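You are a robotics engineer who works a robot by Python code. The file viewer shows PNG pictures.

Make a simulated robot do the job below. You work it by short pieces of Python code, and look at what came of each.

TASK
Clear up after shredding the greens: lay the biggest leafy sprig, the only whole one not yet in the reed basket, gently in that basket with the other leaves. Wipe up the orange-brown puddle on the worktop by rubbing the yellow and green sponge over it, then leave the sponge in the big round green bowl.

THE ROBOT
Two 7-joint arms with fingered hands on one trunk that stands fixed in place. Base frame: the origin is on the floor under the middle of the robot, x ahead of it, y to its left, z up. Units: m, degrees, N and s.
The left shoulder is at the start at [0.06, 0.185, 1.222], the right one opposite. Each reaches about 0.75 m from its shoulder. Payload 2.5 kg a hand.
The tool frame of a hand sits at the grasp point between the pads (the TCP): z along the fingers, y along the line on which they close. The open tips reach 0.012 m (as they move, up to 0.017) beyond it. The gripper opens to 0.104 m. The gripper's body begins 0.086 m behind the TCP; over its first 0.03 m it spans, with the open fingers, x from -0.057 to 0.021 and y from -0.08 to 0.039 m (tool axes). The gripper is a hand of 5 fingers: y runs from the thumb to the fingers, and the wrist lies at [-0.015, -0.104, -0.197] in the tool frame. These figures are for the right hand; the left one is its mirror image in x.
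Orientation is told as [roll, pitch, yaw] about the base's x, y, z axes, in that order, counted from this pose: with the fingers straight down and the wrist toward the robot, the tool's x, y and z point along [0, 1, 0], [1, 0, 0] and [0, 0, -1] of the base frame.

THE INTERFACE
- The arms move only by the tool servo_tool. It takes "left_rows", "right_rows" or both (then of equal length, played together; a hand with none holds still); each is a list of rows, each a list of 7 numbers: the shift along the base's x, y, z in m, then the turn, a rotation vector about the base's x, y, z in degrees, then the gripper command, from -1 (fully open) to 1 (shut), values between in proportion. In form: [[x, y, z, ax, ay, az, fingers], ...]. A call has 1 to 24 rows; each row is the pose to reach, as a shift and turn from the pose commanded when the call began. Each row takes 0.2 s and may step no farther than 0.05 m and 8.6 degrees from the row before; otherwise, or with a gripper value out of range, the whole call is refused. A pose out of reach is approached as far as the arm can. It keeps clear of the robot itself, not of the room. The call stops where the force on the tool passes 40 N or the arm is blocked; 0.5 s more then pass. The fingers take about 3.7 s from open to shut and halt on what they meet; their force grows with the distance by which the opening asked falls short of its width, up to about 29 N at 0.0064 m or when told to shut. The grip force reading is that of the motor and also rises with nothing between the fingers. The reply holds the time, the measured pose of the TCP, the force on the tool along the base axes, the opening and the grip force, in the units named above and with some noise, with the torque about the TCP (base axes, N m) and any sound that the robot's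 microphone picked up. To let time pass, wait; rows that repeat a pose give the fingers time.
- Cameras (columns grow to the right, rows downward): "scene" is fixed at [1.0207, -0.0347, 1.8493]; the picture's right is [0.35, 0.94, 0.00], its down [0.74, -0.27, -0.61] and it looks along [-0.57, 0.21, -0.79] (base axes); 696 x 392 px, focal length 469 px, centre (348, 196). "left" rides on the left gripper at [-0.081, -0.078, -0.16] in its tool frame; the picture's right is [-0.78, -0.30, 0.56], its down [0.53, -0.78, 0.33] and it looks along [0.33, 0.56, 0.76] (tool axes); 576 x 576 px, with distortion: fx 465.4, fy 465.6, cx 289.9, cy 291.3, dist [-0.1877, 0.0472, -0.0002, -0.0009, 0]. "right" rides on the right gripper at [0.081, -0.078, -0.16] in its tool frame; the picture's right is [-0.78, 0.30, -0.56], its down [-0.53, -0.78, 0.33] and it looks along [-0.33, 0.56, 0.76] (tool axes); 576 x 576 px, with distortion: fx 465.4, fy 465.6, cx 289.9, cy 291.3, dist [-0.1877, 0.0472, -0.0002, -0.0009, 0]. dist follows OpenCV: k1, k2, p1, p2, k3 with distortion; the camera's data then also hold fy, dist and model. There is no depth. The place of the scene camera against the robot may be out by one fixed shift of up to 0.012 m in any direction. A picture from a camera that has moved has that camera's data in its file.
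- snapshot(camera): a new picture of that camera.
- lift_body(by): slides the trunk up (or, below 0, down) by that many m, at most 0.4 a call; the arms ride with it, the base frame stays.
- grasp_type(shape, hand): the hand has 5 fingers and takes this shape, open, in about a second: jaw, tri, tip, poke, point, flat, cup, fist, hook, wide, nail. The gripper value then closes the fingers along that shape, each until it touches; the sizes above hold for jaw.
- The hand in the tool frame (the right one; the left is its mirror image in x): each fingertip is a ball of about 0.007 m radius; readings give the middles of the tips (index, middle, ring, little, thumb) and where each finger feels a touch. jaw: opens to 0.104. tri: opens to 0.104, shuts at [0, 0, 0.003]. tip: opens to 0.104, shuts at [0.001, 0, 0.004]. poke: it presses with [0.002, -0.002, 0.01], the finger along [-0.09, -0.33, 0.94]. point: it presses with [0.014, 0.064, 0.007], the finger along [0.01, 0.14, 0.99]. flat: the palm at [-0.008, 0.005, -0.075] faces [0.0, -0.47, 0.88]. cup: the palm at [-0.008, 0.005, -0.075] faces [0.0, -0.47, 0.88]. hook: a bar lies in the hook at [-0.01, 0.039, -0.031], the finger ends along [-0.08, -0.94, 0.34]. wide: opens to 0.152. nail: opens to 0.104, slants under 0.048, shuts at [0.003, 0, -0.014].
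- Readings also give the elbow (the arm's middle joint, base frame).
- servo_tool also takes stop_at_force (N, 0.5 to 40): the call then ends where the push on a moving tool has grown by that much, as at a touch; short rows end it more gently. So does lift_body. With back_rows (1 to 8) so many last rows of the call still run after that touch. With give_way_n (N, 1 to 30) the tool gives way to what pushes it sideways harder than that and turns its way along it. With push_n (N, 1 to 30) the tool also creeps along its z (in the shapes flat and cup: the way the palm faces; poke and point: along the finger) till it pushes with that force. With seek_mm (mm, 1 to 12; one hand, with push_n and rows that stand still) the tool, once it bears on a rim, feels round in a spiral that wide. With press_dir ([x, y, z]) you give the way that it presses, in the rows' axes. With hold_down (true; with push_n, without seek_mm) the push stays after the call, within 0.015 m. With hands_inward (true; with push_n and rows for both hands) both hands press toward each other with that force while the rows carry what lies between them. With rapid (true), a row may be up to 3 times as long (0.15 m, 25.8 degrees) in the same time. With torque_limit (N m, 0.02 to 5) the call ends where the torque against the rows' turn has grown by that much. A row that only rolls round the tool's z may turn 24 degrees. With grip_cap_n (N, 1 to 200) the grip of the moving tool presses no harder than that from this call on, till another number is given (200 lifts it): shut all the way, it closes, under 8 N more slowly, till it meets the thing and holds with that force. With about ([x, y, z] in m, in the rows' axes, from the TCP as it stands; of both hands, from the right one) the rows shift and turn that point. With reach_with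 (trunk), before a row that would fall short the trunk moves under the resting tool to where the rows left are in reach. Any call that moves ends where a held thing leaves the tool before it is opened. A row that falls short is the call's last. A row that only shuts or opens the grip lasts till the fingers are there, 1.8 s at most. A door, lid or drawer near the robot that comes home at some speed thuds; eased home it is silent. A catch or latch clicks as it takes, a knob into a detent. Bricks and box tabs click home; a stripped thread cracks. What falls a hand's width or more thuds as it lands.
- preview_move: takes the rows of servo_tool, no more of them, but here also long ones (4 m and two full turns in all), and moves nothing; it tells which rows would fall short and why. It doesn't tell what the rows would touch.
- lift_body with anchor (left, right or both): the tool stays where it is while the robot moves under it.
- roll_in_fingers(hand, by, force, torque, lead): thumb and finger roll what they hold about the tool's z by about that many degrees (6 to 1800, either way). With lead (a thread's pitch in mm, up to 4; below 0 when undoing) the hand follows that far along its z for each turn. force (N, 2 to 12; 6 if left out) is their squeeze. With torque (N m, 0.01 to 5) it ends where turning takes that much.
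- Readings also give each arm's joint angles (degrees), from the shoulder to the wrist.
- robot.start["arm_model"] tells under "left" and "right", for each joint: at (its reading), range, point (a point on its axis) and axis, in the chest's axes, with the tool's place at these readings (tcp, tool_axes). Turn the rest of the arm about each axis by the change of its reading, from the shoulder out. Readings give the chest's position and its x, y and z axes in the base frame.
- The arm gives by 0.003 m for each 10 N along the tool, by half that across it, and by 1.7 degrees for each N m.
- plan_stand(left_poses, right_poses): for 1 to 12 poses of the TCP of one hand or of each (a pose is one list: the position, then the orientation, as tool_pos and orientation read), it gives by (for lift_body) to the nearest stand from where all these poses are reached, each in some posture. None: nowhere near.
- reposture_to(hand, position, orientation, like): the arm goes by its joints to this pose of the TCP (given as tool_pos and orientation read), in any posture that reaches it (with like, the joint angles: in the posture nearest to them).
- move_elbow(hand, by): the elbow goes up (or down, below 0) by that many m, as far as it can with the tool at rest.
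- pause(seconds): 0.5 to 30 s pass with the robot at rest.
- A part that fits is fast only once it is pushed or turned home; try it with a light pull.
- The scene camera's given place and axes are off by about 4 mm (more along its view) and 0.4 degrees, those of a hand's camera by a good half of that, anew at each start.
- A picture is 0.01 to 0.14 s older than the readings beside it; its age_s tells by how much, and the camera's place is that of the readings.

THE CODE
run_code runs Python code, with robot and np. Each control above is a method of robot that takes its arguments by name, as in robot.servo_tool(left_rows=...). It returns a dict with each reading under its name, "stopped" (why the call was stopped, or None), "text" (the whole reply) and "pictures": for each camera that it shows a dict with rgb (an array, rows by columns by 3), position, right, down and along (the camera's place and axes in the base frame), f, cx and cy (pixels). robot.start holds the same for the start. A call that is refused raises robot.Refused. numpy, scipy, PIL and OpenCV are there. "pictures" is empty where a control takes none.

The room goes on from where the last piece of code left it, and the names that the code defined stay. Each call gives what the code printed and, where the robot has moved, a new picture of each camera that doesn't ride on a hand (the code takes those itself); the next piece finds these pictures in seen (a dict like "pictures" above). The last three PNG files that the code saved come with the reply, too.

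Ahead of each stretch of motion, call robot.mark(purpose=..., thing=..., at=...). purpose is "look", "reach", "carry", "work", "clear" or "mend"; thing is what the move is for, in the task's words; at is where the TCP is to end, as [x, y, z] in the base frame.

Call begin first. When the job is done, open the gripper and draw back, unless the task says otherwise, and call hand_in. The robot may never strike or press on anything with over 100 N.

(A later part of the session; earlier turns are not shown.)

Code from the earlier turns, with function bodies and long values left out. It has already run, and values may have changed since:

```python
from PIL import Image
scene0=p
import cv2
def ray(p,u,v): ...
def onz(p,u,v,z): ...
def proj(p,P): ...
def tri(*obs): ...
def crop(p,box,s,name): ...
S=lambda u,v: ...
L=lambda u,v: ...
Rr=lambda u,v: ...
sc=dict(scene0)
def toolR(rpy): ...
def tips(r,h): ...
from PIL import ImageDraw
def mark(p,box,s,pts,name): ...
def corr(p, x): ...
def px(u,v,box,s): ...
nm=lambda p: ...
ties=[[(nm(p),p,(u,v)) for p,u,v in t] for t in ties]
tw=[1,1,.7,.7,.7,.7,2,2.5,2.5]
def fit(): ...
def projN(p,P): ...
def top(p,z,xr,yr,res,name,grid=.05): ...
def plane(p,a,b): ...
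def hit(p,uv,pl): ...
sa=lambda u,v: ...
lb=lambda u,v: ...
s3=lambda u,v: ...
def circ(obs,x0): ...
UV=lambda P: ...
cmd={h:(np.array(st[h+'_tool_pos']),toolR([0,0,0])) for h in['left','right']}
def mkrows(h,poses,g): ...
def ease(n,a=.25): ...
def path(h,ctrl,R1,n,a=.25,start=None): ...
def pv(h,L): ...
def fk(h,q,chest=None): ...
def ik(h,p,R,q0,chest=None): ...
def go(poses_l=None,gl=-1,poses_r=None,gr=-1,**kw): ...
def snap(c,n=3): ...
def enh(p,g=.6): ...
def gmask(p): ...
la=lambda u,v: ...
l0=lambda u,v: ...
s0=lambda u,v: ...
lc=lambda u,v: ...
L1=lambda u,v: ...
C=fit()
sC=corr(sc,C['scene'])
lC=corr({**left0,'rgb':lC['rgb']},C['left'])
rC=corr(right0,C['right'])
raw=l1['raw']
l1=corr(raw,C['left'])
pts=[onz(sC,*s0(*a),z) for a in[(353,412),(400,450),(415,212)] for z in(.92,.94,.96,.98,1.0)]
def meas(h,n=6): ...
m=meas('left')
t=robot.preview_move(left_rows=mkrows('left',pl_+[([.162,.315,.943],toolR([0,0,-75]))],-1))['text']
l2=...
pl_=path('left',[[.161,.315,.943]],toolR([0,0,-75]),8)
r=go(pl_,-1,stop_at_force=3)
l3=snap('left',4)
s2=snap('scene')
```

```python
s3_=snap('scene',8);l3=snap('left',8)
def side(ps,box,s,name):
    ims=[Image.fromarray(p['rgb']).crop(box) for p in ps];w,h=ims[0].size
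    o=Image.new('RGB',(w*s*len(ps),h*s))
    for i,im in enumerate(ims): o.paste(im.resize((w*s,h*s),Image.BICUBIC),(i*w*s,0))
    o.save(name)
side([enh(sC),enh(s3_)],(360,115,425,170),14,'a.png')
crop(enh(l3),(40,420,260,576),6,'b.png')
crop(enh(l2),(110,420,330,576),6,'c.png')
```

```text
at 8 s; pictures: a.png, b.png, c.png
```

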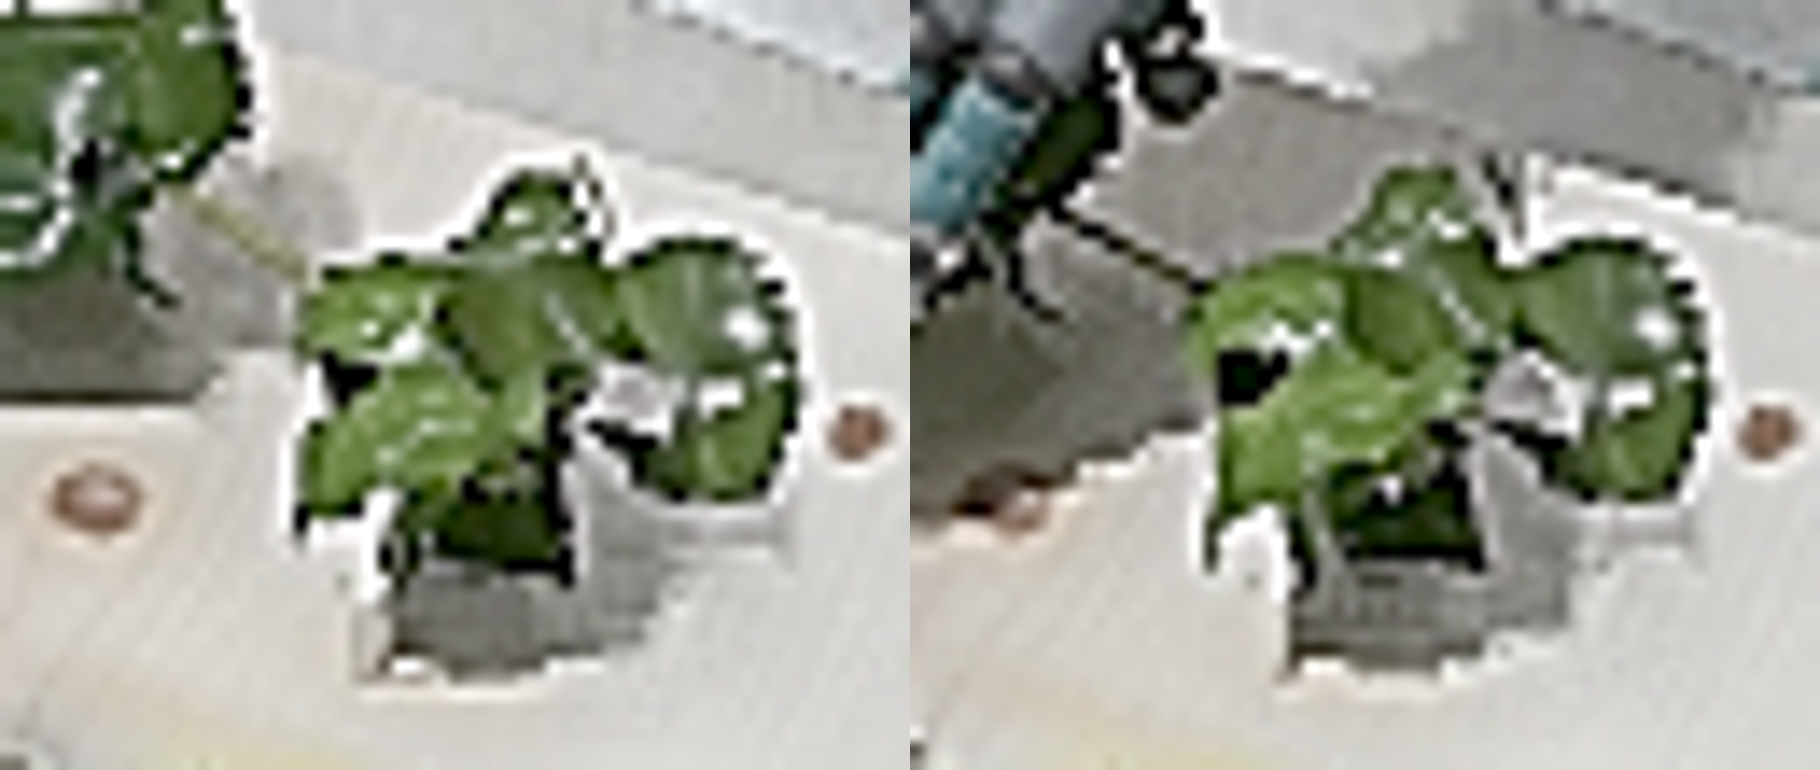

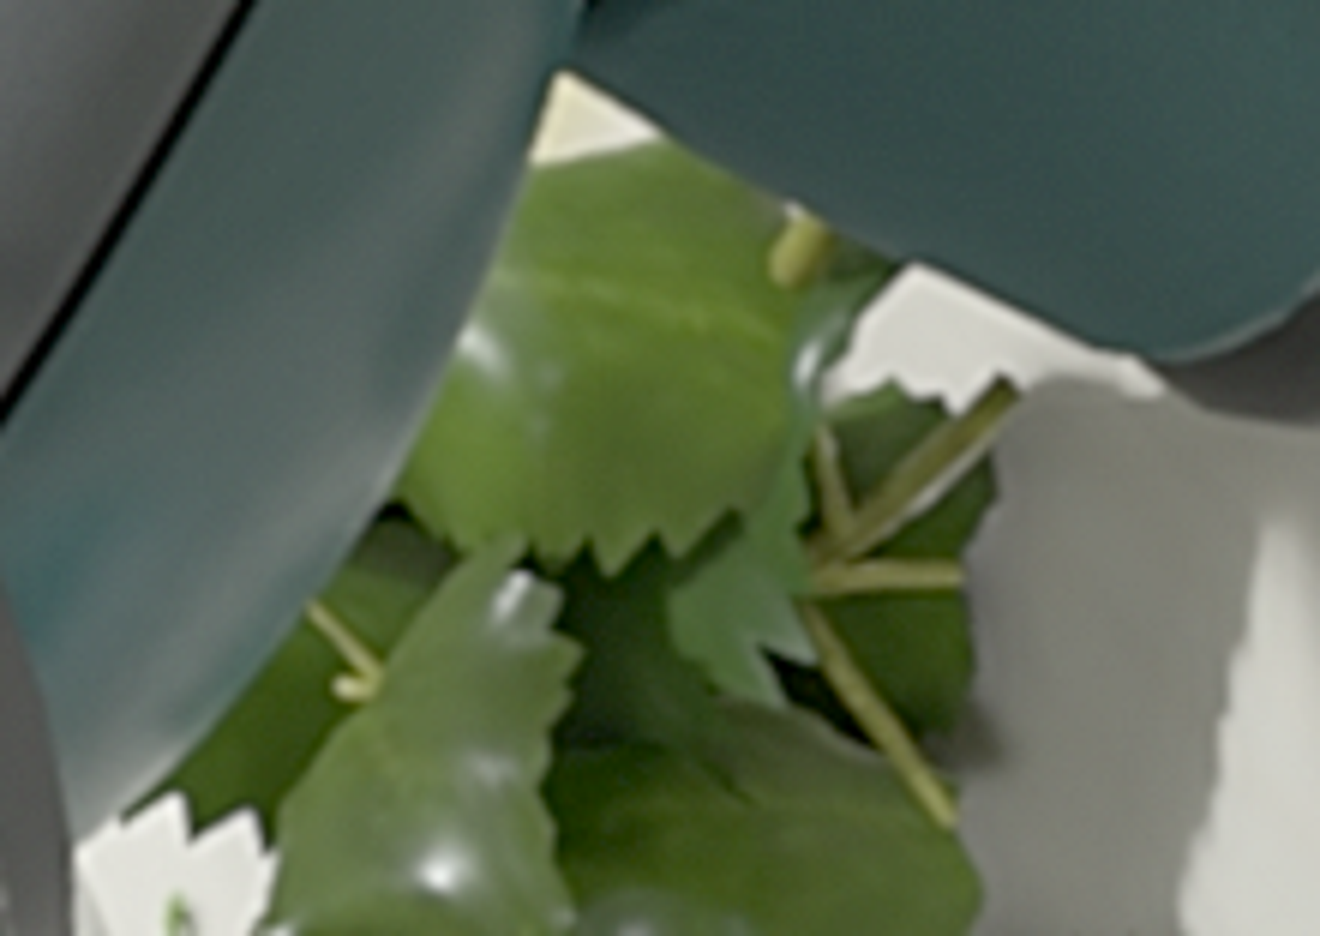

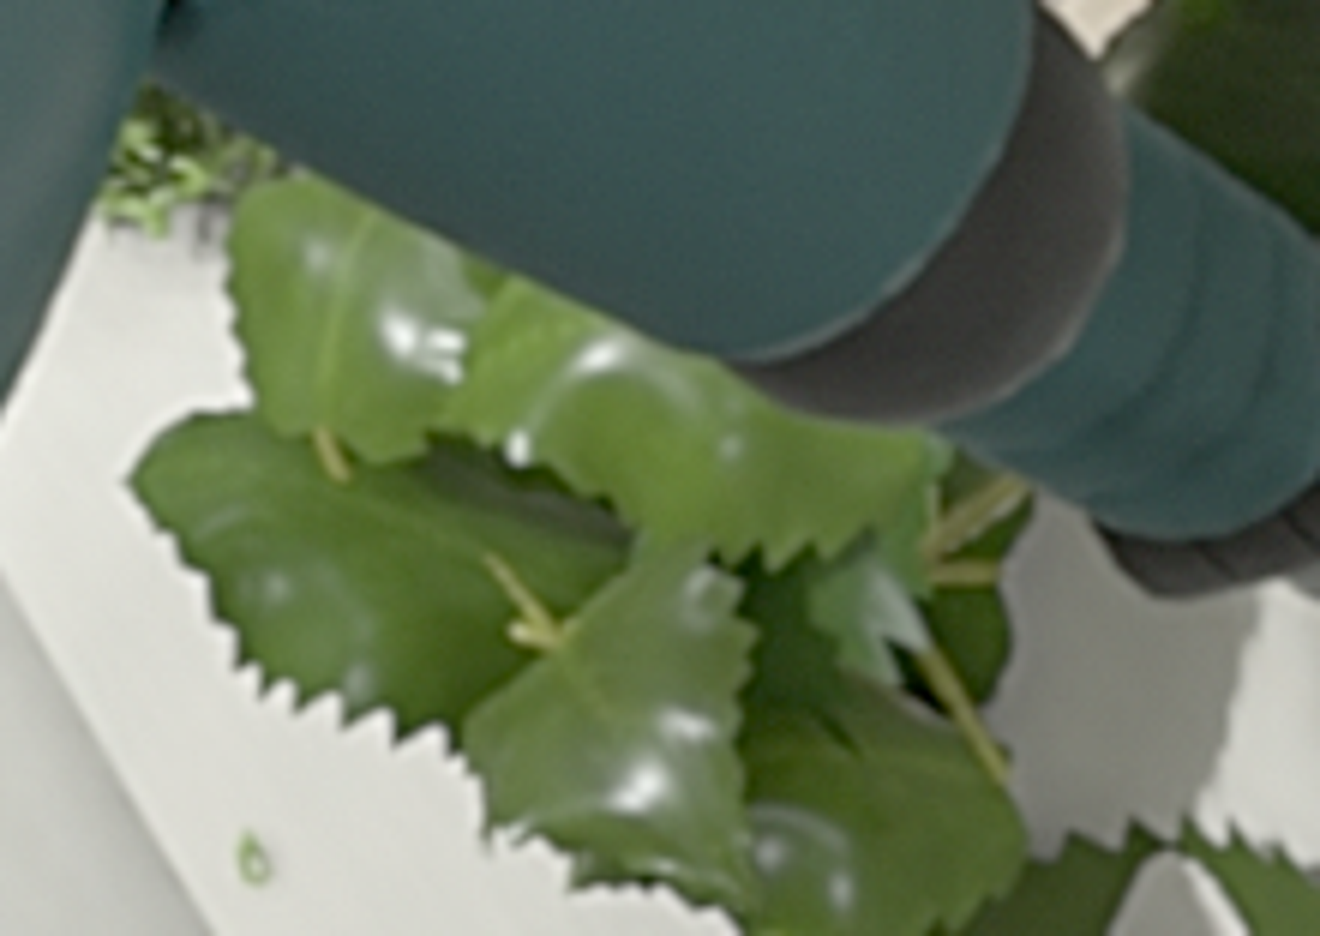

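```python
r=go([cmd['left']]*2,1,grip_cap_n=4)
l4=snap('left',4);crop(enh(l4),(0,0,576,576),2,'a.png')
s4=snap('scene',6);side([enh(sC),enh(s4)],(325,95,425,180),9,'b.png')
```

```text
clock: 10.0
left_tool_pos: [0.1614, 0.3133, 0.9434]
left_orientation: [-0.1, -0.1, -74.9]
left_ft_force: [-0.4, 0.4, 0.0]
left_mean force: [-0.01, 0.04, 0.29]
left_torque: [-0.03, -0.03, -0.03]
left_gripper_width: 0.0778
left_grip_force: 4.2
left_shape: jaw
left_fingertips: [[-0.0068, 0.0461, 0.0045], [0.0116, 0.0481, 0.0044], [0.0282, 0.0496, 0.0006], [0.0435, 0.0448, -0.0136], [0.0001, -0.0453, 0.0033]]
left_touch: [[-0.0053, 0.0402, 0.0055], [0.0077, 0.0447, 0.0023], [0.0256, 0.0448, 0.0001], -, [-0.0042, -0.0393, -0.0383]]
left_joint angles: [100.0, 132.2, -114.2, 129.2, 111.4, -74.3, -83.5]
left_elbow: [-0.1047, 0.3984, 1.182]
left joints allow a turn about the tool's z of: [140.0, -50.0]
trunk travel left (down, up): [-0.777, 0.073]
chest position: [0.0018, 0.0007, 1.221]
chest axes: [[1.0, 0.0, -0.0012], [0.0, 1.0, -0.0004], [0.0012, 0.0004, 1.0]]
at 10 s; pictures: scene, a.png, b.png
```

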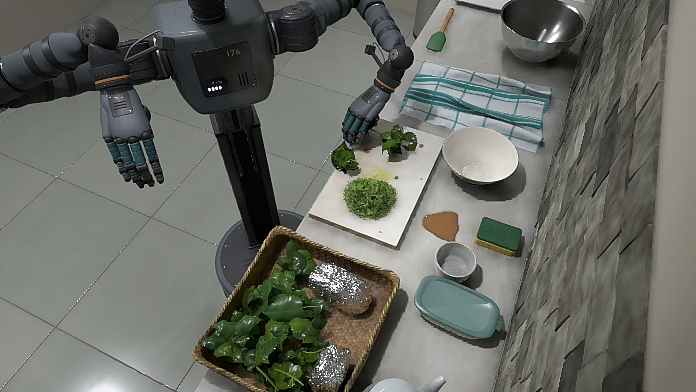

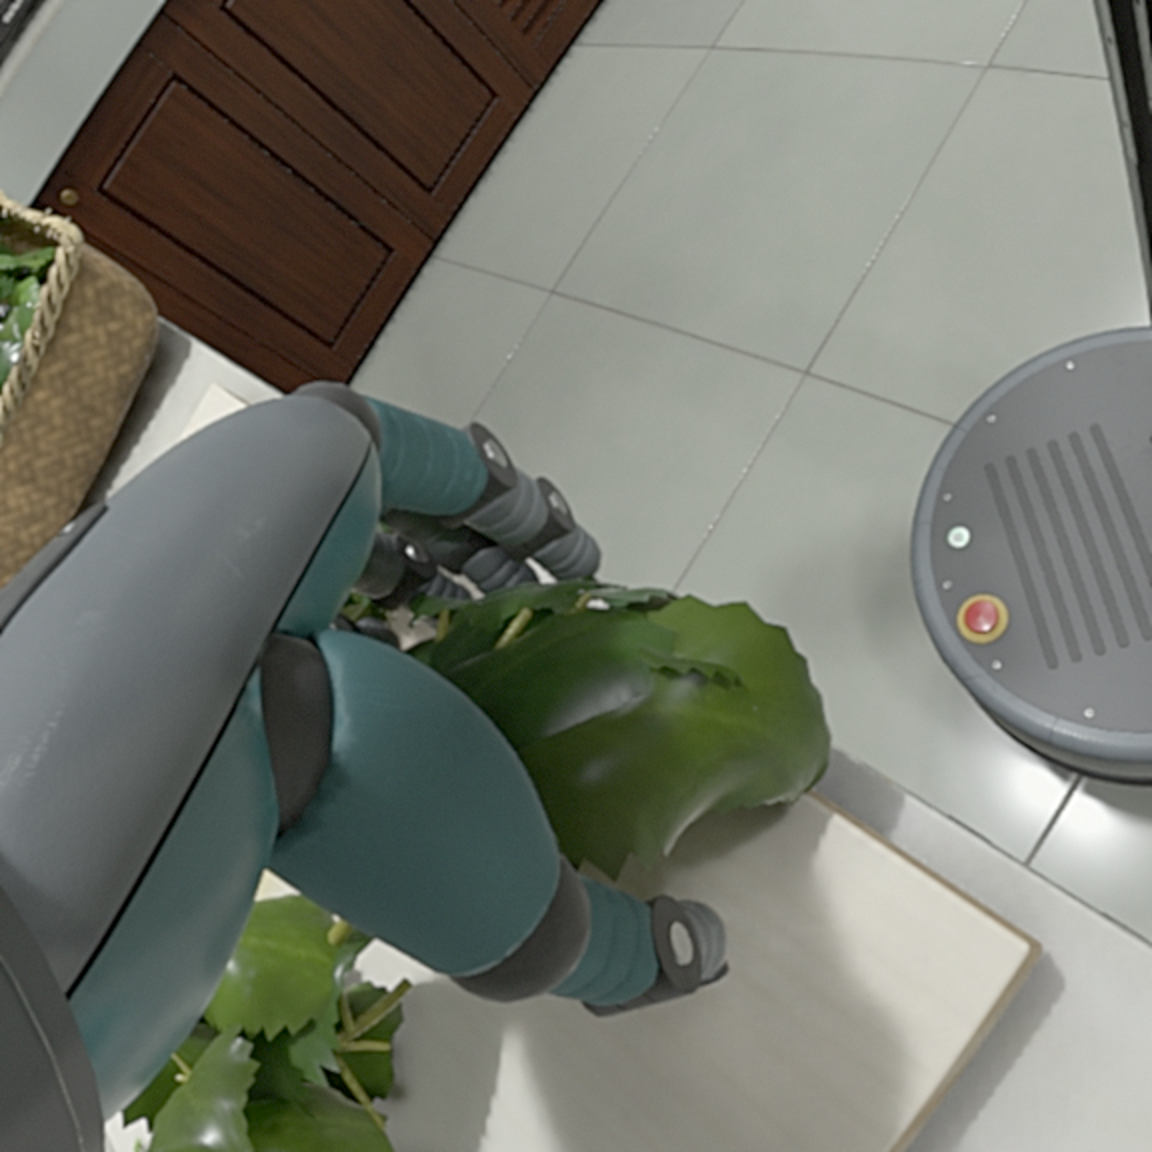

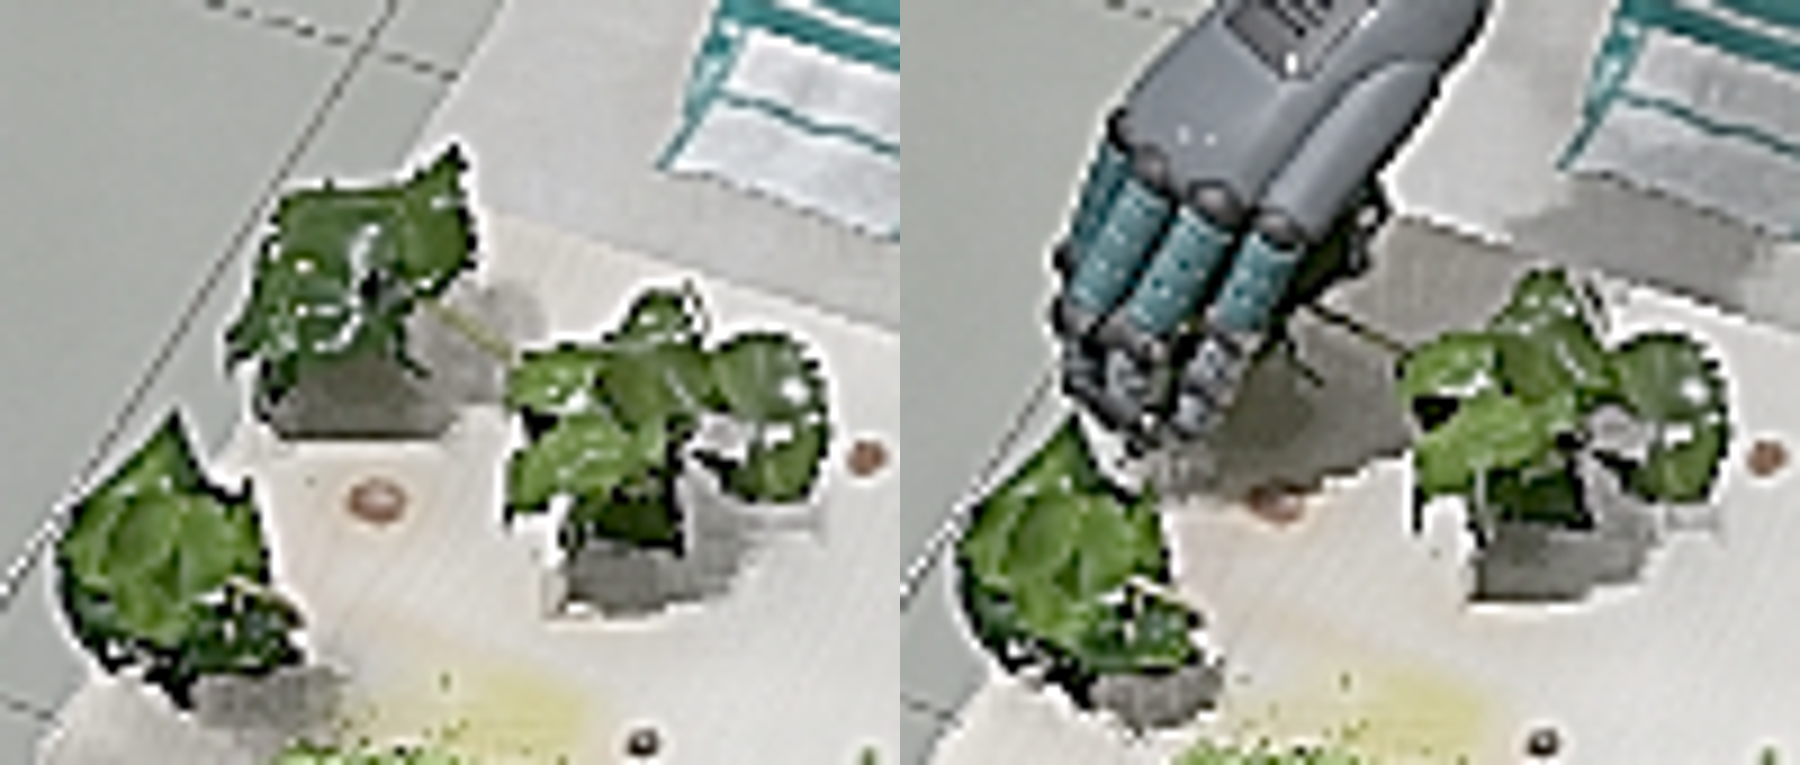

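```python
robot.mark(purpose='carry',thing='the biggest leafy sprig',at=[.57,-.02,1.0])
cmd['left']=(np.array([.1613,.3137,.9431]),cmd['left'][1])
pl_=path('left',[[.157,.311,.973]],toolR([0,0,-75]),5)
r=go(pl_,1)
l5=snap('left',4);crop(enh(l5),(0,0,576,576),2,'a.png')
s5=snap('scene',6);side([enh(s4),enh(s5)],(325,95,425,180),9,'b.png')
```

```text
clock: 11.5
left_tool_pos: [0.157, 0.3118, 0.9729]
left_orientation: [-0.1, -0.1, -74.9]
left_ft_force: [-0.8, -0.2, -0.8]
left_torque: [0.03, -0.02, -0.02]
left_gripper_width: 0.0771
left_grip_force: 4.5
left_shape: jaw
left_fingertips: [[-0.0057, 0.0449, 0.0042], [0.0116, 0.0481, 0.0044], [0.0282, 0.0496, 0.0006], [0.0435, 0.0448, -0.0136], [0.0001, -0.0453, 0.0033]]
left_touch: [[-0.0054, 0.0398, 0.0053], [0.0082, 0.0435, 0.0021], [0.0264, 0.0448, 0.0006], -, [-0.004, -0.0387, -0.0389]]
left_joint angles: [100.1, 134.3, -107.1, 131.9, 114.7, -79.6, -80.3]
left_elbow: [-0.111, 0.3932, 1.1882]
left joints allow a turn about the tool's z of: [130.0, -40.0]
trunk travel left (down, up): [-0.777, 0.073]
chest position: [0.0018, 0.0004, 1.2218]
chest axes: [[1.0, 0.0, -0.0012], [0.0, 1.0, -0.0005], [0.0012, 0.0005, 1.0]]
at 12 s; pictures: scene, a.png, b.png
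```

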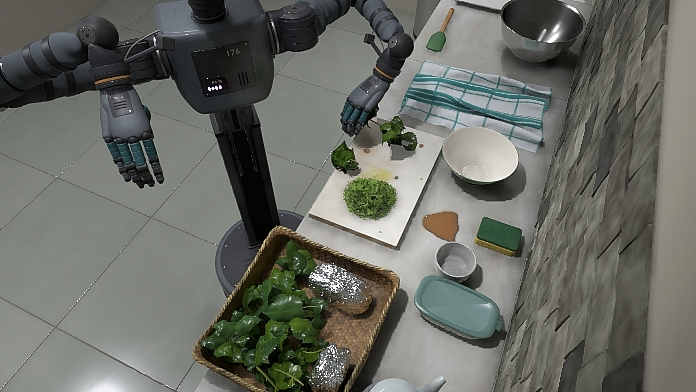

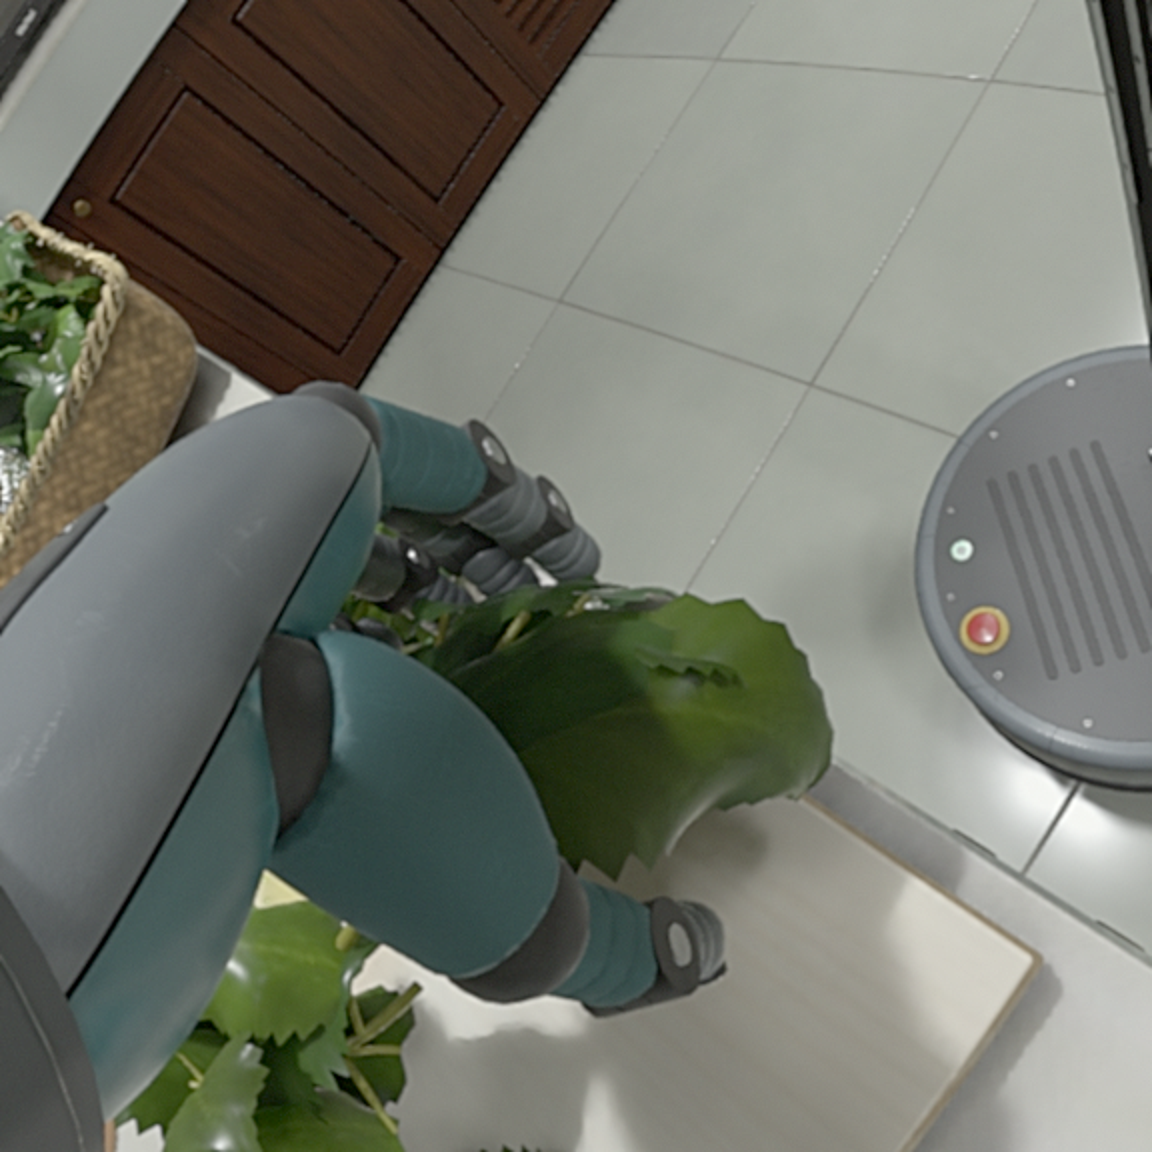

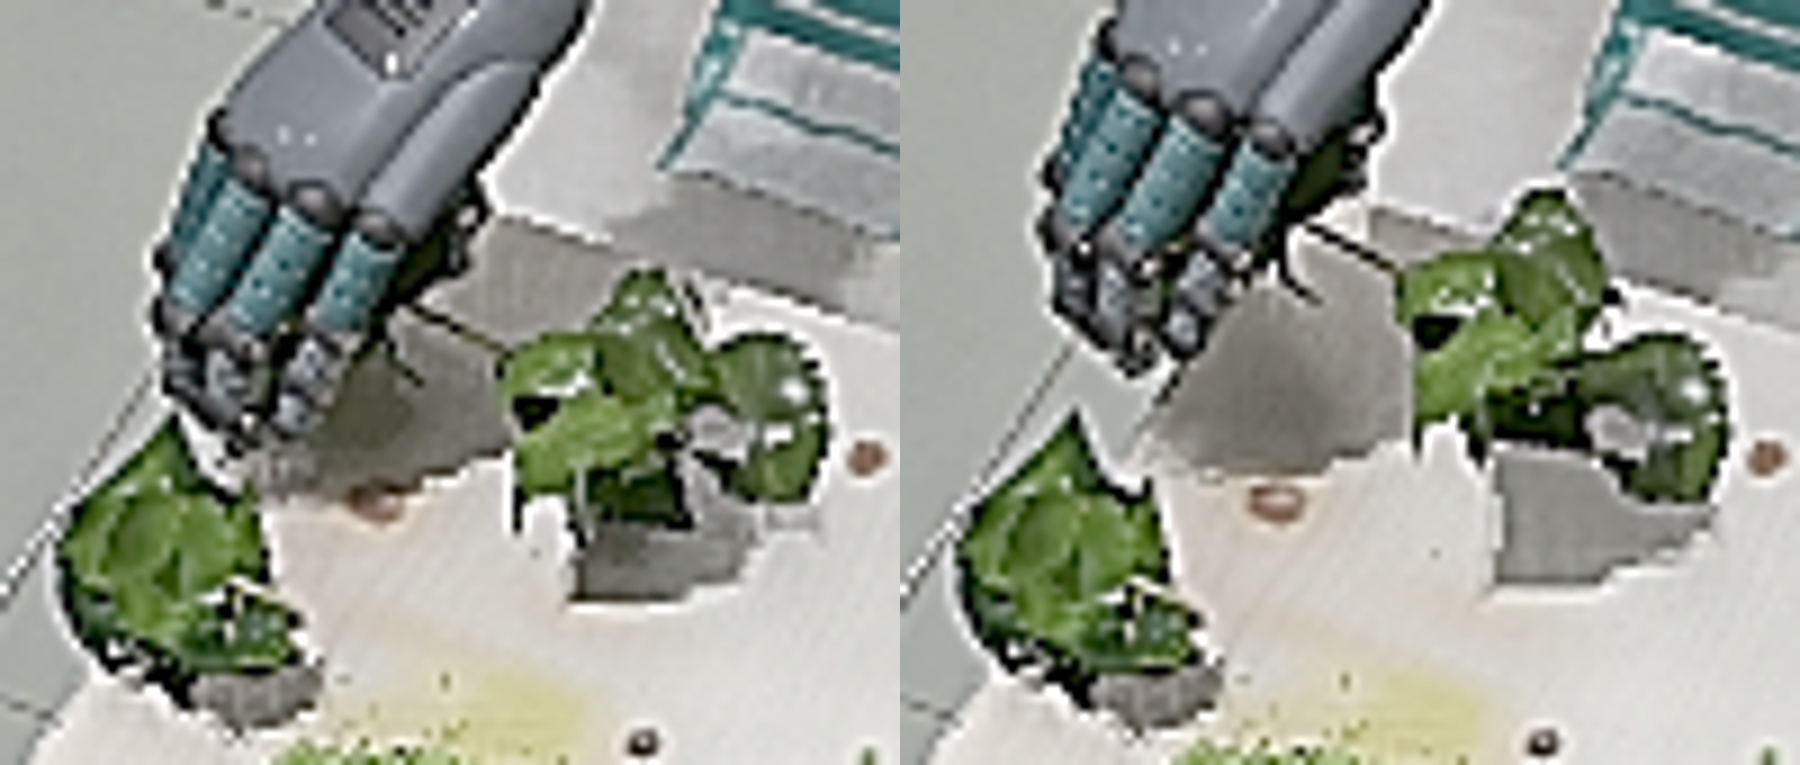

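```python
r5=snap('right',4);crop(r5,(0,0,576,576),2,'c.png')
def XY(u,v): return np.array([(u-v),(u+v)])/2**.5
def topuv(p,z,ur,vr,res):
    us=np.arange(ur[1],ur[0],-res);vs=np.arange(vr[1],vr[0],-res)
    U,V=np.meshgrid(us,vs,indexing='ij');X,Y=XY(U,V);a,b=projN(p,np.stack([X,Y,np.full_like(X,z)],-1))
    return cv2.remap(p['rgb'],a.astype('f4'),b.astype('f4'),cv2.INTER_CUBIC)
def griduv(a,ur,vr,res,grid=.05):
    im=Image.fromarray(a);d=ImageDraw.Draw(im,'RGBA')
    for x in np.arange(np.ceil(ur[0]/grid)*grid,ur[1],grid):
        r=(ur[1]-x)/res;d.line([0,r,im.width,r],fill=(255,0,0,90));d.text((2,r),'u%.2f'%x,fill='blue')
    for y in np.arange(np.ceil(vr[0]/grid)*grid,vr[1],grid):
        c=(vr[1]-y)/res;d.line([c,0,c,im.height],fill=(255,0,0,90));d.text((c,2),'v%.2f'%y,fill='blue')
    return im
def hcat(ims,name):
    o=Image.new('RGB',(sum(i.width for i in ims),ims[0].height));x=0
    for i in ims:o.paste(i,(x,0));x+=i.width
    o.save(name)
ur,vr=(.27,.63),(-.63,-.25)
hcat([griduv(topuv(enh(p,.75),.96,ur,vr,.0004),ur,vr,.0004) for p in(s5,rC)],'a.png')
def sweep(pa,pb,ur,vr,zs,res=.002,sg=4):
    cs=[]
    for z in zs:
        A,B=[np.log(cv2.GaussianBlur(topuv(p,z,ur,vr,res).astype('f4'),(0,0),.8).clip(0,170)+12) for p in(pa,pb)]
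        g=lambda a:cv2.GaussianBlur(a,(0,0),sg)
        A=A-g(A);B=B-g(B);cs.append(g((A*B).sum(-1))/np.sqrt(g((A*A).sum(-1))*g((B*B).sum(-1))+1e-6))
    cs=np.array(cs);return zs[cs.argmax(0)],cs.max(0)
Z,Q=sweep(s5,rC,ur,vr,np.arange(.895,1.02,.003))
np.set_printoptions(linewidth=220)
print('v   ',' '.join('%5.2f'%v for v in np.arange(vr[1],vr[0],-.002)[::10]))
for i in range(0,Z.shape[0],10): print('%.2f'%(ur[1]-i*.002),' '.join(('%5.0f'%((z-.9)*1000) if q>.5 else '    .') for z,q in zip(Z[i,::10],Q[i,::10])))
```

```text
v    -0.25 -0.27 -0.29 -0.31 -0.33 -0.35 -0.37 -0.39 -0.41 -0.43 -0.45 -0.47 -0.49 -0.51 -0.53 -0.55 -0.57 -0.59 -0.61
0.63     .     7     4    13    25    22    25    28    28    28    25    25    61    73     .     .     .     .     .
0.61     4     1     4     .    19    22    25    28    28    28     .    28     .     .     .     .     .     .     .
0.59    34    40     .     .    16    16    16    16    13    73    70   115   115     .     .     .     .     .     .
0.57    40     .     .    82     .   112    88    88   115     .     7     .     .     .     .     .   112     .     .
0.55    37    34    31    97     .     .     .     .     .     .     .     .     .     .     .     .     .     .     .
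0.53    34    31    31     .     .     .     .     .     .     .     .     .     .     .     .    73     .     .     .
0.51    34    31    73     .     .     .     .     .    94     .     .    31     .     .     .    55     .     .     .
0.49    31    31    70     .     .     .     .     .     .     .    61     .    31     .     .   118     .     .     .
0.47    34    31    70     .     .     .     .     .    67     .     .     .     .     .     .     .     .     .     .
0.45    31    31    67     .    79     .     .     .     .     .     .    94     .     .     .     .     .     .     .
0.43    31    28    70     .     .    73    76     .     .     .     .     .     .     .    -5     .     .     .     .
0.41    31    31    28     .     .     .     .     .     .   106     .    61     .     .     .    13     .     .    10
0.39   100    31     .     .     .     .    58     .     .     .     .     .     .     .     .     .     .     .     .
0.37    31    31     .    58     .     .     .     .     .     .     .    70     .     .     .     .    58     .     .
0.35    37    34     .     .     .     .     .     .     .    97     .     .     .     .     .     .     .     .     .
0.33    97     .     .     .    19    16     .     .    61     .   109     .    82    82    85     .     .     .     .
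0.31     .     .     .     .    31    82    85    82    82    79     .    82    82    85    85    88     .     .     .
0.29     .     .     .     .    82    82    82    82    82    82    82    82    82    85     .     .     .     .     .
at 12 s; pictures: c.png, a.png
```

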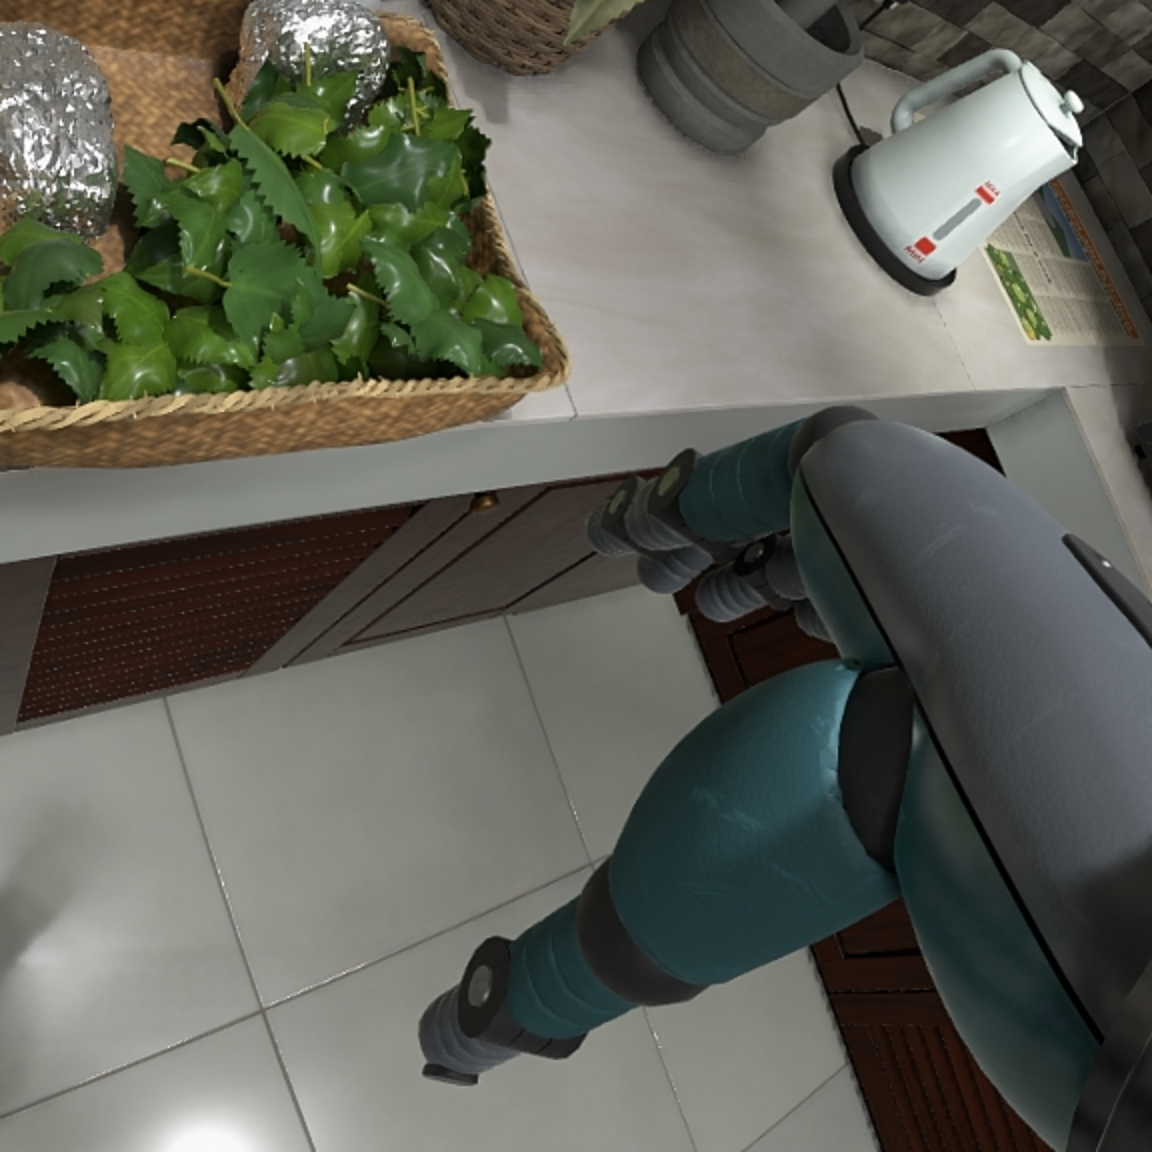

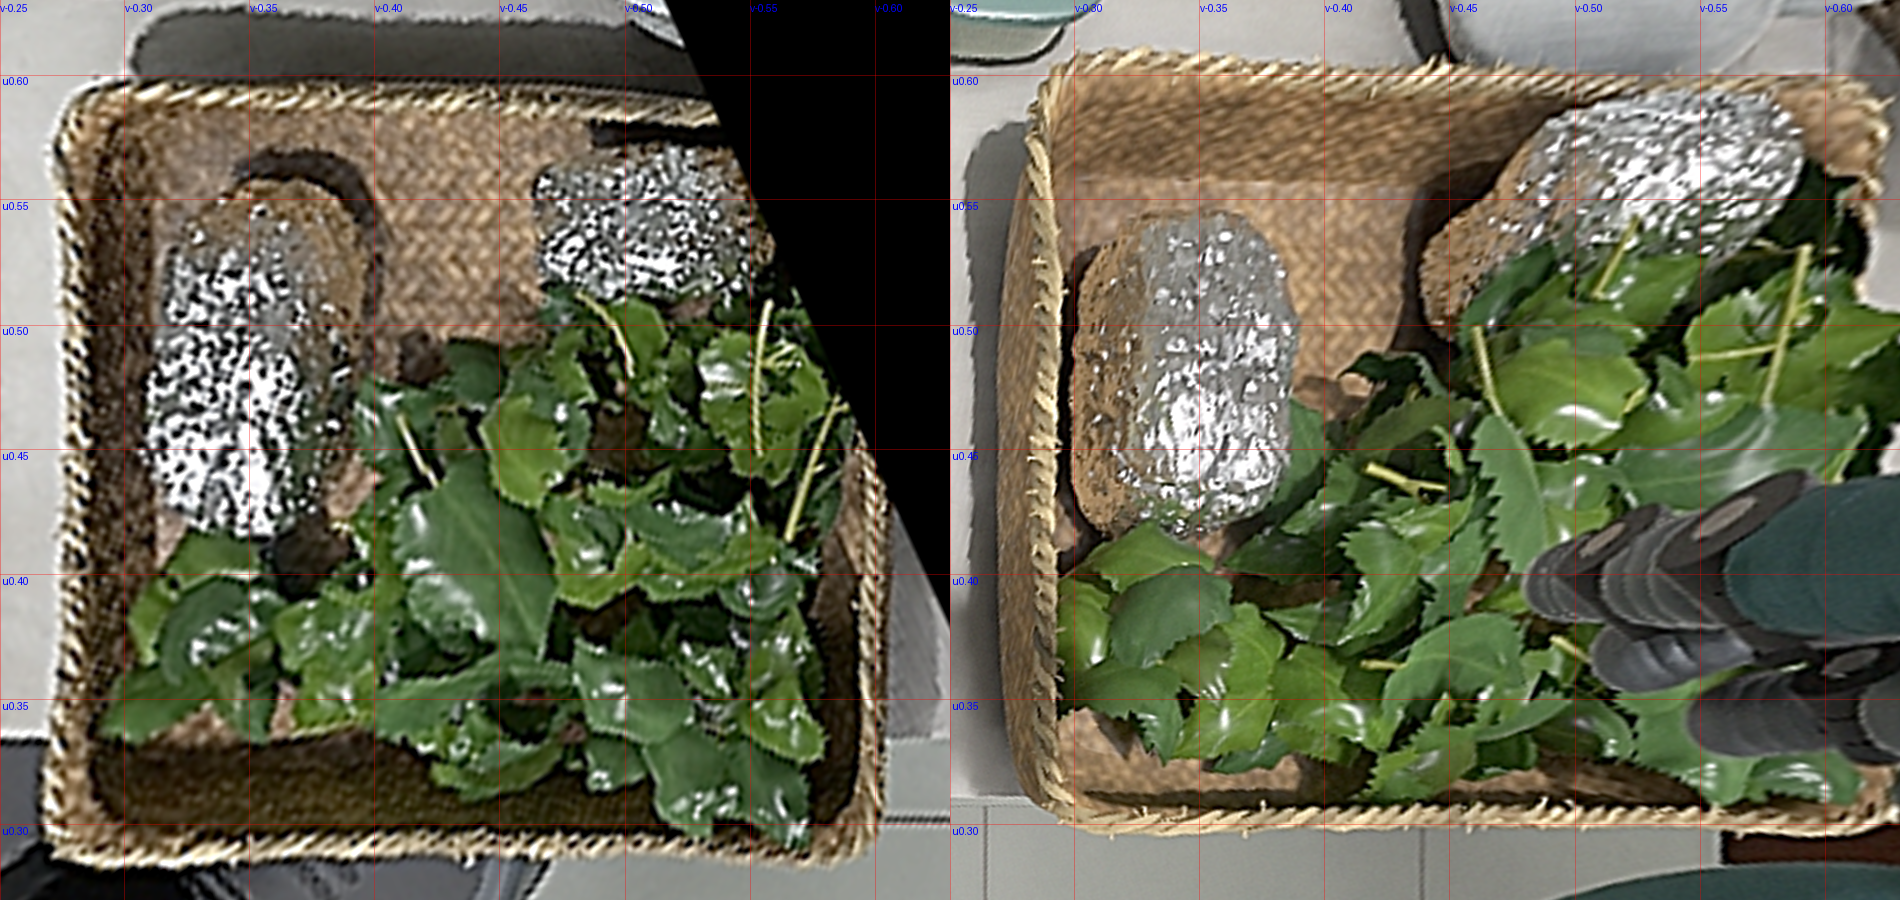

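```python
Z,Q=sweep(r5,rC,ur,vr,np.arange(.895,1.04,.002),res=.001,sg=5)
print('v   ',' '.join('%5.2f'%v for v in np.arange(vr[1],vr[0],-.001)[::20]))
for i in range(0,Z.shape[0],10): print('%.2f'%(ur[1]-i*.001),' '.join(('%5.0f'%((z-.9)*1000) if q>.7 else '    .') for z,q in zip(Z[i,::20],Q[i,::20])))
im=cv2.applyColorMap(((Z-.9).clip(0,.13)/.13*255).astype(np.uint8),cv2.COLORMAP_TURBO)[...,::-1].copy();im[Q<.7]=0
griduv(cv2.resize(im,None,fx=2.5,fy=2.5,interpolation=0),ur,vr,.0004).save('a.png')
```

```text
v    -0.25 -0.27 -0.29 -0.31 -0.33 -0.35 -0.37 -0.39 -0.41 -0.43 -0.45 -0.47 -0.49 -0.51 -0.53 -0.55 -0.57 -0.59 -0.61
0.63     .     .     .     .     .     .     .     .     .     .     .     .     .     .     .     .     .     .     .
0.62     .     .     .     .     .     .     .     .     .     .     .     .     .     .     .     .     .     .     .
0.61     .     .     .     .     .     .     .     .     .     .     .     .     .     .     .     .     .     .     .
0.60     .     .     .     .     .     .     .     .     .     .     .     .     .     .     .     .     .     .     .
0.59     .     .     .     .     .     .     .     .    17     .     .     .     .     .     .     .     .     .     .
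0.58     .     .     .     .     .     .     .     .    17    15    15    19     .     .     .     .     .     .     .
0.57     .     .     .     .     .     .     .     .    13    11    11    87    87     .     .     .     .    75     .
0.56     .     .     .     .     .     .     .     .     .    11    11    87     .     .     .     .     .     .     .
0.55     .     .     .     .     .     .     .     .     .    11     .    13     .     .     .     .     .     .     .
0.54     .     .     .     .     .     .     .     .     .     .     .    17     .     .     .     .    89     .    71
0.53     .     .     .     .     .     .    95     .     .     .     .     .     .     .     .     .    87    79    75
0.52     .     .     .     .     .    83     .     .     .     .     .    75     .     .     .     .     .    81    77
0.51     .     .     .     .     .     .     .     .     .     .     .     .     .     .     .     .     .    83     .
0.50     .     .     .     .     .     .     .     .     .     .     .     .     .     .     .     .     .     .     .
0.49     .     .     .     .     .     .     .     .     .    39     .     .     .     .     .     .    85    99     .
0.48     .     .     .     .     .     .     .     .     .     .     .     .     .     .     .     .    83     .    89
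0.47     .     .     .     .     .     .     .     .     .     .     .     .     .     .     .     .     .    91    95
0.46     .     .     .     .     .     .     .     .     .     .     .     .     .     .     .     .     .   103    99
0.45     .     .     .     .     .     .     .     .     .     .    89     .     .     .     .     .     .   103     .
0.44     .     .     .     .     .     .     .     .     .   105    89     .     .    85     .     .     .    93     .
0.43     .     .     .     .     .     .     .     .     .   105    91     .    85     .     .     .     .    91     .
0.42     .     .     .     .     .     .     .     .     .   107     .     .     .     .     .     .     .     .     .
0.41     .     .     .     .     .     .     .     .     .     .     .     .     .     .     .     .     .     .     .
0.40     .     .     .     .     .     .     .     .     .     .    95     .     .     .     .     .     .     .     .
0.39     .     .     .     .     .     .     .    93     .     .     .     .     .     .     .     .     .     .     .
0.38     .     .     .     .    75     .     .    91     .     .     .     .     .     .     .     .     .     .     .
0.37     .     .     .     .    77     .     .     .     .     .     .     .    67     .     .     .     .     .     .
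0.36     .     .     .     .     .     .     .     .     .     .     .     .     .     .     .     .     .     .     .
0.35     .     .     .     .     .    37    35     .     .     .     .     .     .    77     .     .     .     .     .
0.34     .     .     .     .    19     .    39     .     .     .     .     .     .    75     .     .     .     .     .
0.33     .     .     .     .     .     .     .     .     .     .     .     .    83     .     .     .     .     .     .
0.32     .     .     .     .     .     .     .     .     .     .     .     .     .     .    83     .     .     .     .
0.31     .     .     .     .     .     5    -1     1     .    -1    -3    -3    83    81    81     .    17     .     .
0.30     .     .     .     .    81    83    83     1    81    -1    83    85    83    81    81     .     .     .    37
0.29     .     .     .     .     .     .     .     .     .     .     .     .     .     .     .     .     .     .    37
0.28     .     .     .     .     .     .     .     .     .     .     .     .     .     .   115     .     .     .     .
at 12 s; pictures: a.png
```

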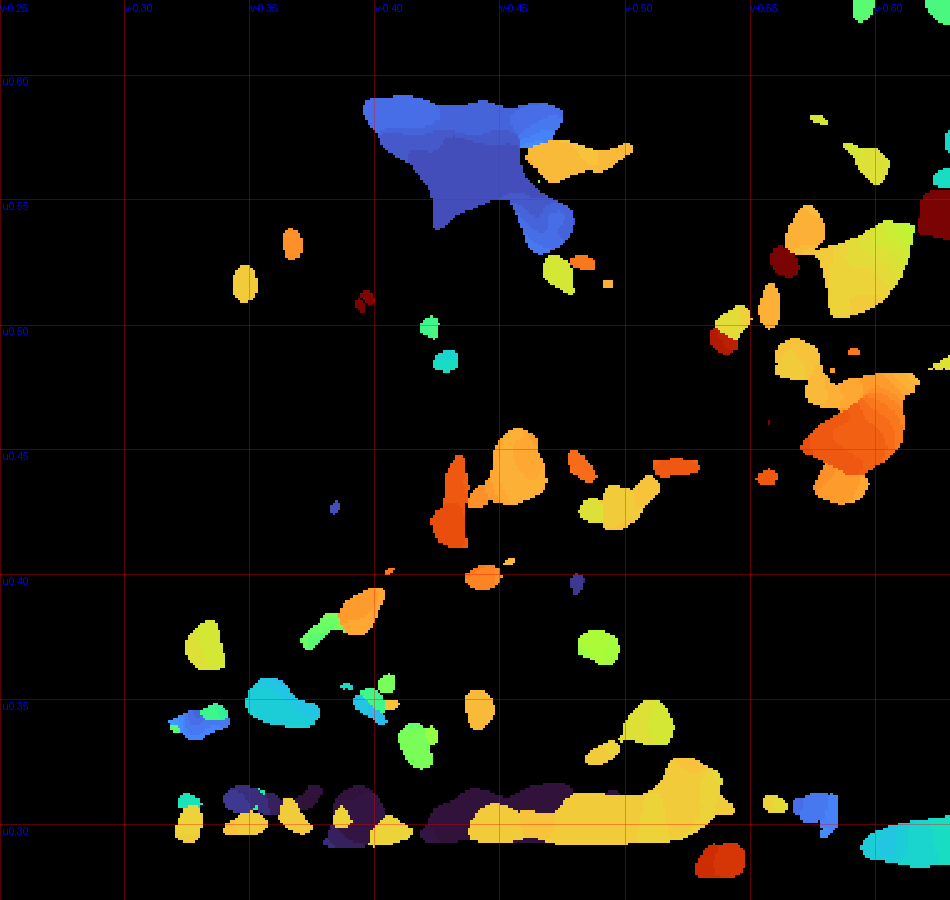

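```python
h2=lambda u,v:(u/2-.5,v/2-.5)
obs={'stemtip':((218,81),(503,380)),'bigleaf base':((240,125),(530,432)),'bigleaf tip':((318,250),(585,530)),'light leaf L':((250,127),(525,402)),'light leaf R':((337,125),(606,410)),
'teal tip':((125,148),(408,435)),'small stem':((167,161),(470,473)),'low dark':((172,142),(433,411)),'leaf g':((268,62),(522,328)),'stem h':((307,45),(562,316)),'leaf i':((160,197),(472,522)),'leaf j':((238,165),(540,487)),
'low leaf':((123,268),(402,556)),'leaf k':((130,273),(428,583)),'leaf l':((265,243),(582,560)),'leaf m':((25,218),(333,533)),'leaf n':((102,258),(414,595))}
BP=[]
for k,(a,b) in obs.items():
    X,e=tri((r5,*h2(*a)),(rC,*h2(*b)));BP.append(X);print(len(BP)-1,k,UV(X).round(3),X[2],e)
mark(enh(s5,.75),(225,235,405,392),7,BP,'a.png')
crop(enh(rC,.75),(170,120,350,320),6,'b.png')
# held sprig: points in the tool frame
q2=lambda u,v:px(u,v,(110,420),6)
Bp={'node':((lC,*l0(428,408)),(l2,*q2(550,635))),'fartip':((lC,*l0(385,145)),(sC,*s0(857,618))),'tipb':((lC,*l0(385,145)),(l2,*q2(130,480))),
'stembase':((l1,*la(612,727)),(l2,*q2(1030,485))),'pet':((lC,*l0(485,670)),(l2,*q2(1005,780))),'pet2':((l1,*la(520,945)),(l2,*q2(1005,780))),'pet3':((lC,*l0(465,272)),(l2,*q2(340,470))),'side':((lC,*l0(720,270)),(sC,*s0(665,595))),'darktip':((lC,*l0(762,660)),(l1,*la(657,662)))}
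for k,o in Bp.items(): print(k,tri(*o))
```

```text
0 stemtip [ 0.475 -0.425] 1.0038 [0.0, 0.0]
1 bigleaf base [ 0.444 -0.43 ] 1.0047 [0.0004, 0.0004]
2 bigleaf tip [ 0.4   -0.477] 0.9628 [0.0003, 0.0003]
3 light leaf L [ 0.472 -0.452] 0.9788 [0.0027, 0.0027]
4 light leaf R [ 0.454 -0.488] 1.0021 [0.0003, 0.0003]
5 teal tip [ 0.468 -0.386] 0.9592 [0.0015, 0.0015]
6 small stem [ 0.43  -0.394] 0.992 [0.0007, 0.0007]
7 low dark [ 0.49 -0.42] 0.9411 [0.0008, 0.0008]
8 leaf g [ 0.521 -0.472] 0.9792 [0.0002, 0.0002]
9 stem h [ 0.518 -0.488] 0.9978 [0.0003, 0.0003]
10 leaf i [ 0.405 -0.384] 0.9948 [0.0001, 0.0001]
11 leaf j [ 0.413 -0.419] 1.0101 [0.0009, 0.0009]
12 low leaf [ 0.414 -0.381] 0.9255 [0.0001, 0.0001]
13 leaf k [ 0.39  -0.374] 0.9546 [0.0005, 0.0005]
14 leaf l [ 0.371 -0.426] 1.0083 [0.0024, 0.0024]
15 leaf m [ 0.422 -0.33 ] 0.958 [0.0009, 0.0009]
16 leaf n [ 0.381 -0.354] 0.9769 [0.0025, 0.0025]
node (array([0.2639, 0.3758, 0.9677]), [0.0009, 0.0009])
fartip (array([0.3027, 0.3641, 0.9609]), [0.0003, 0.0003])
tipb (array([0.2952, 0.3603, 0.9916]), [0.0009, 0.0009])
stembase (array([0.2227, 0.363 , 0.9478]), [0.0033, 0.0033])
pet (array([0.2293, 0.3903, 0.9455]), [0.0019, 0.0019])
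pet2 (array([0.2323, 0.3913, 0.9419]), [0.0011, 0.0011])
pet3 (array([0.2761, 0.36  , 0.9823]), [0.0011, 0.0011])
side (array([0.265 , 0.3293, 0.9447]), [0.0011, 0.0011])
darktip (array([0.2128, 0.3505, 0.959 ]), [0.0006, 0.0006])
at 12 s; pictures: a.png, b.png
```

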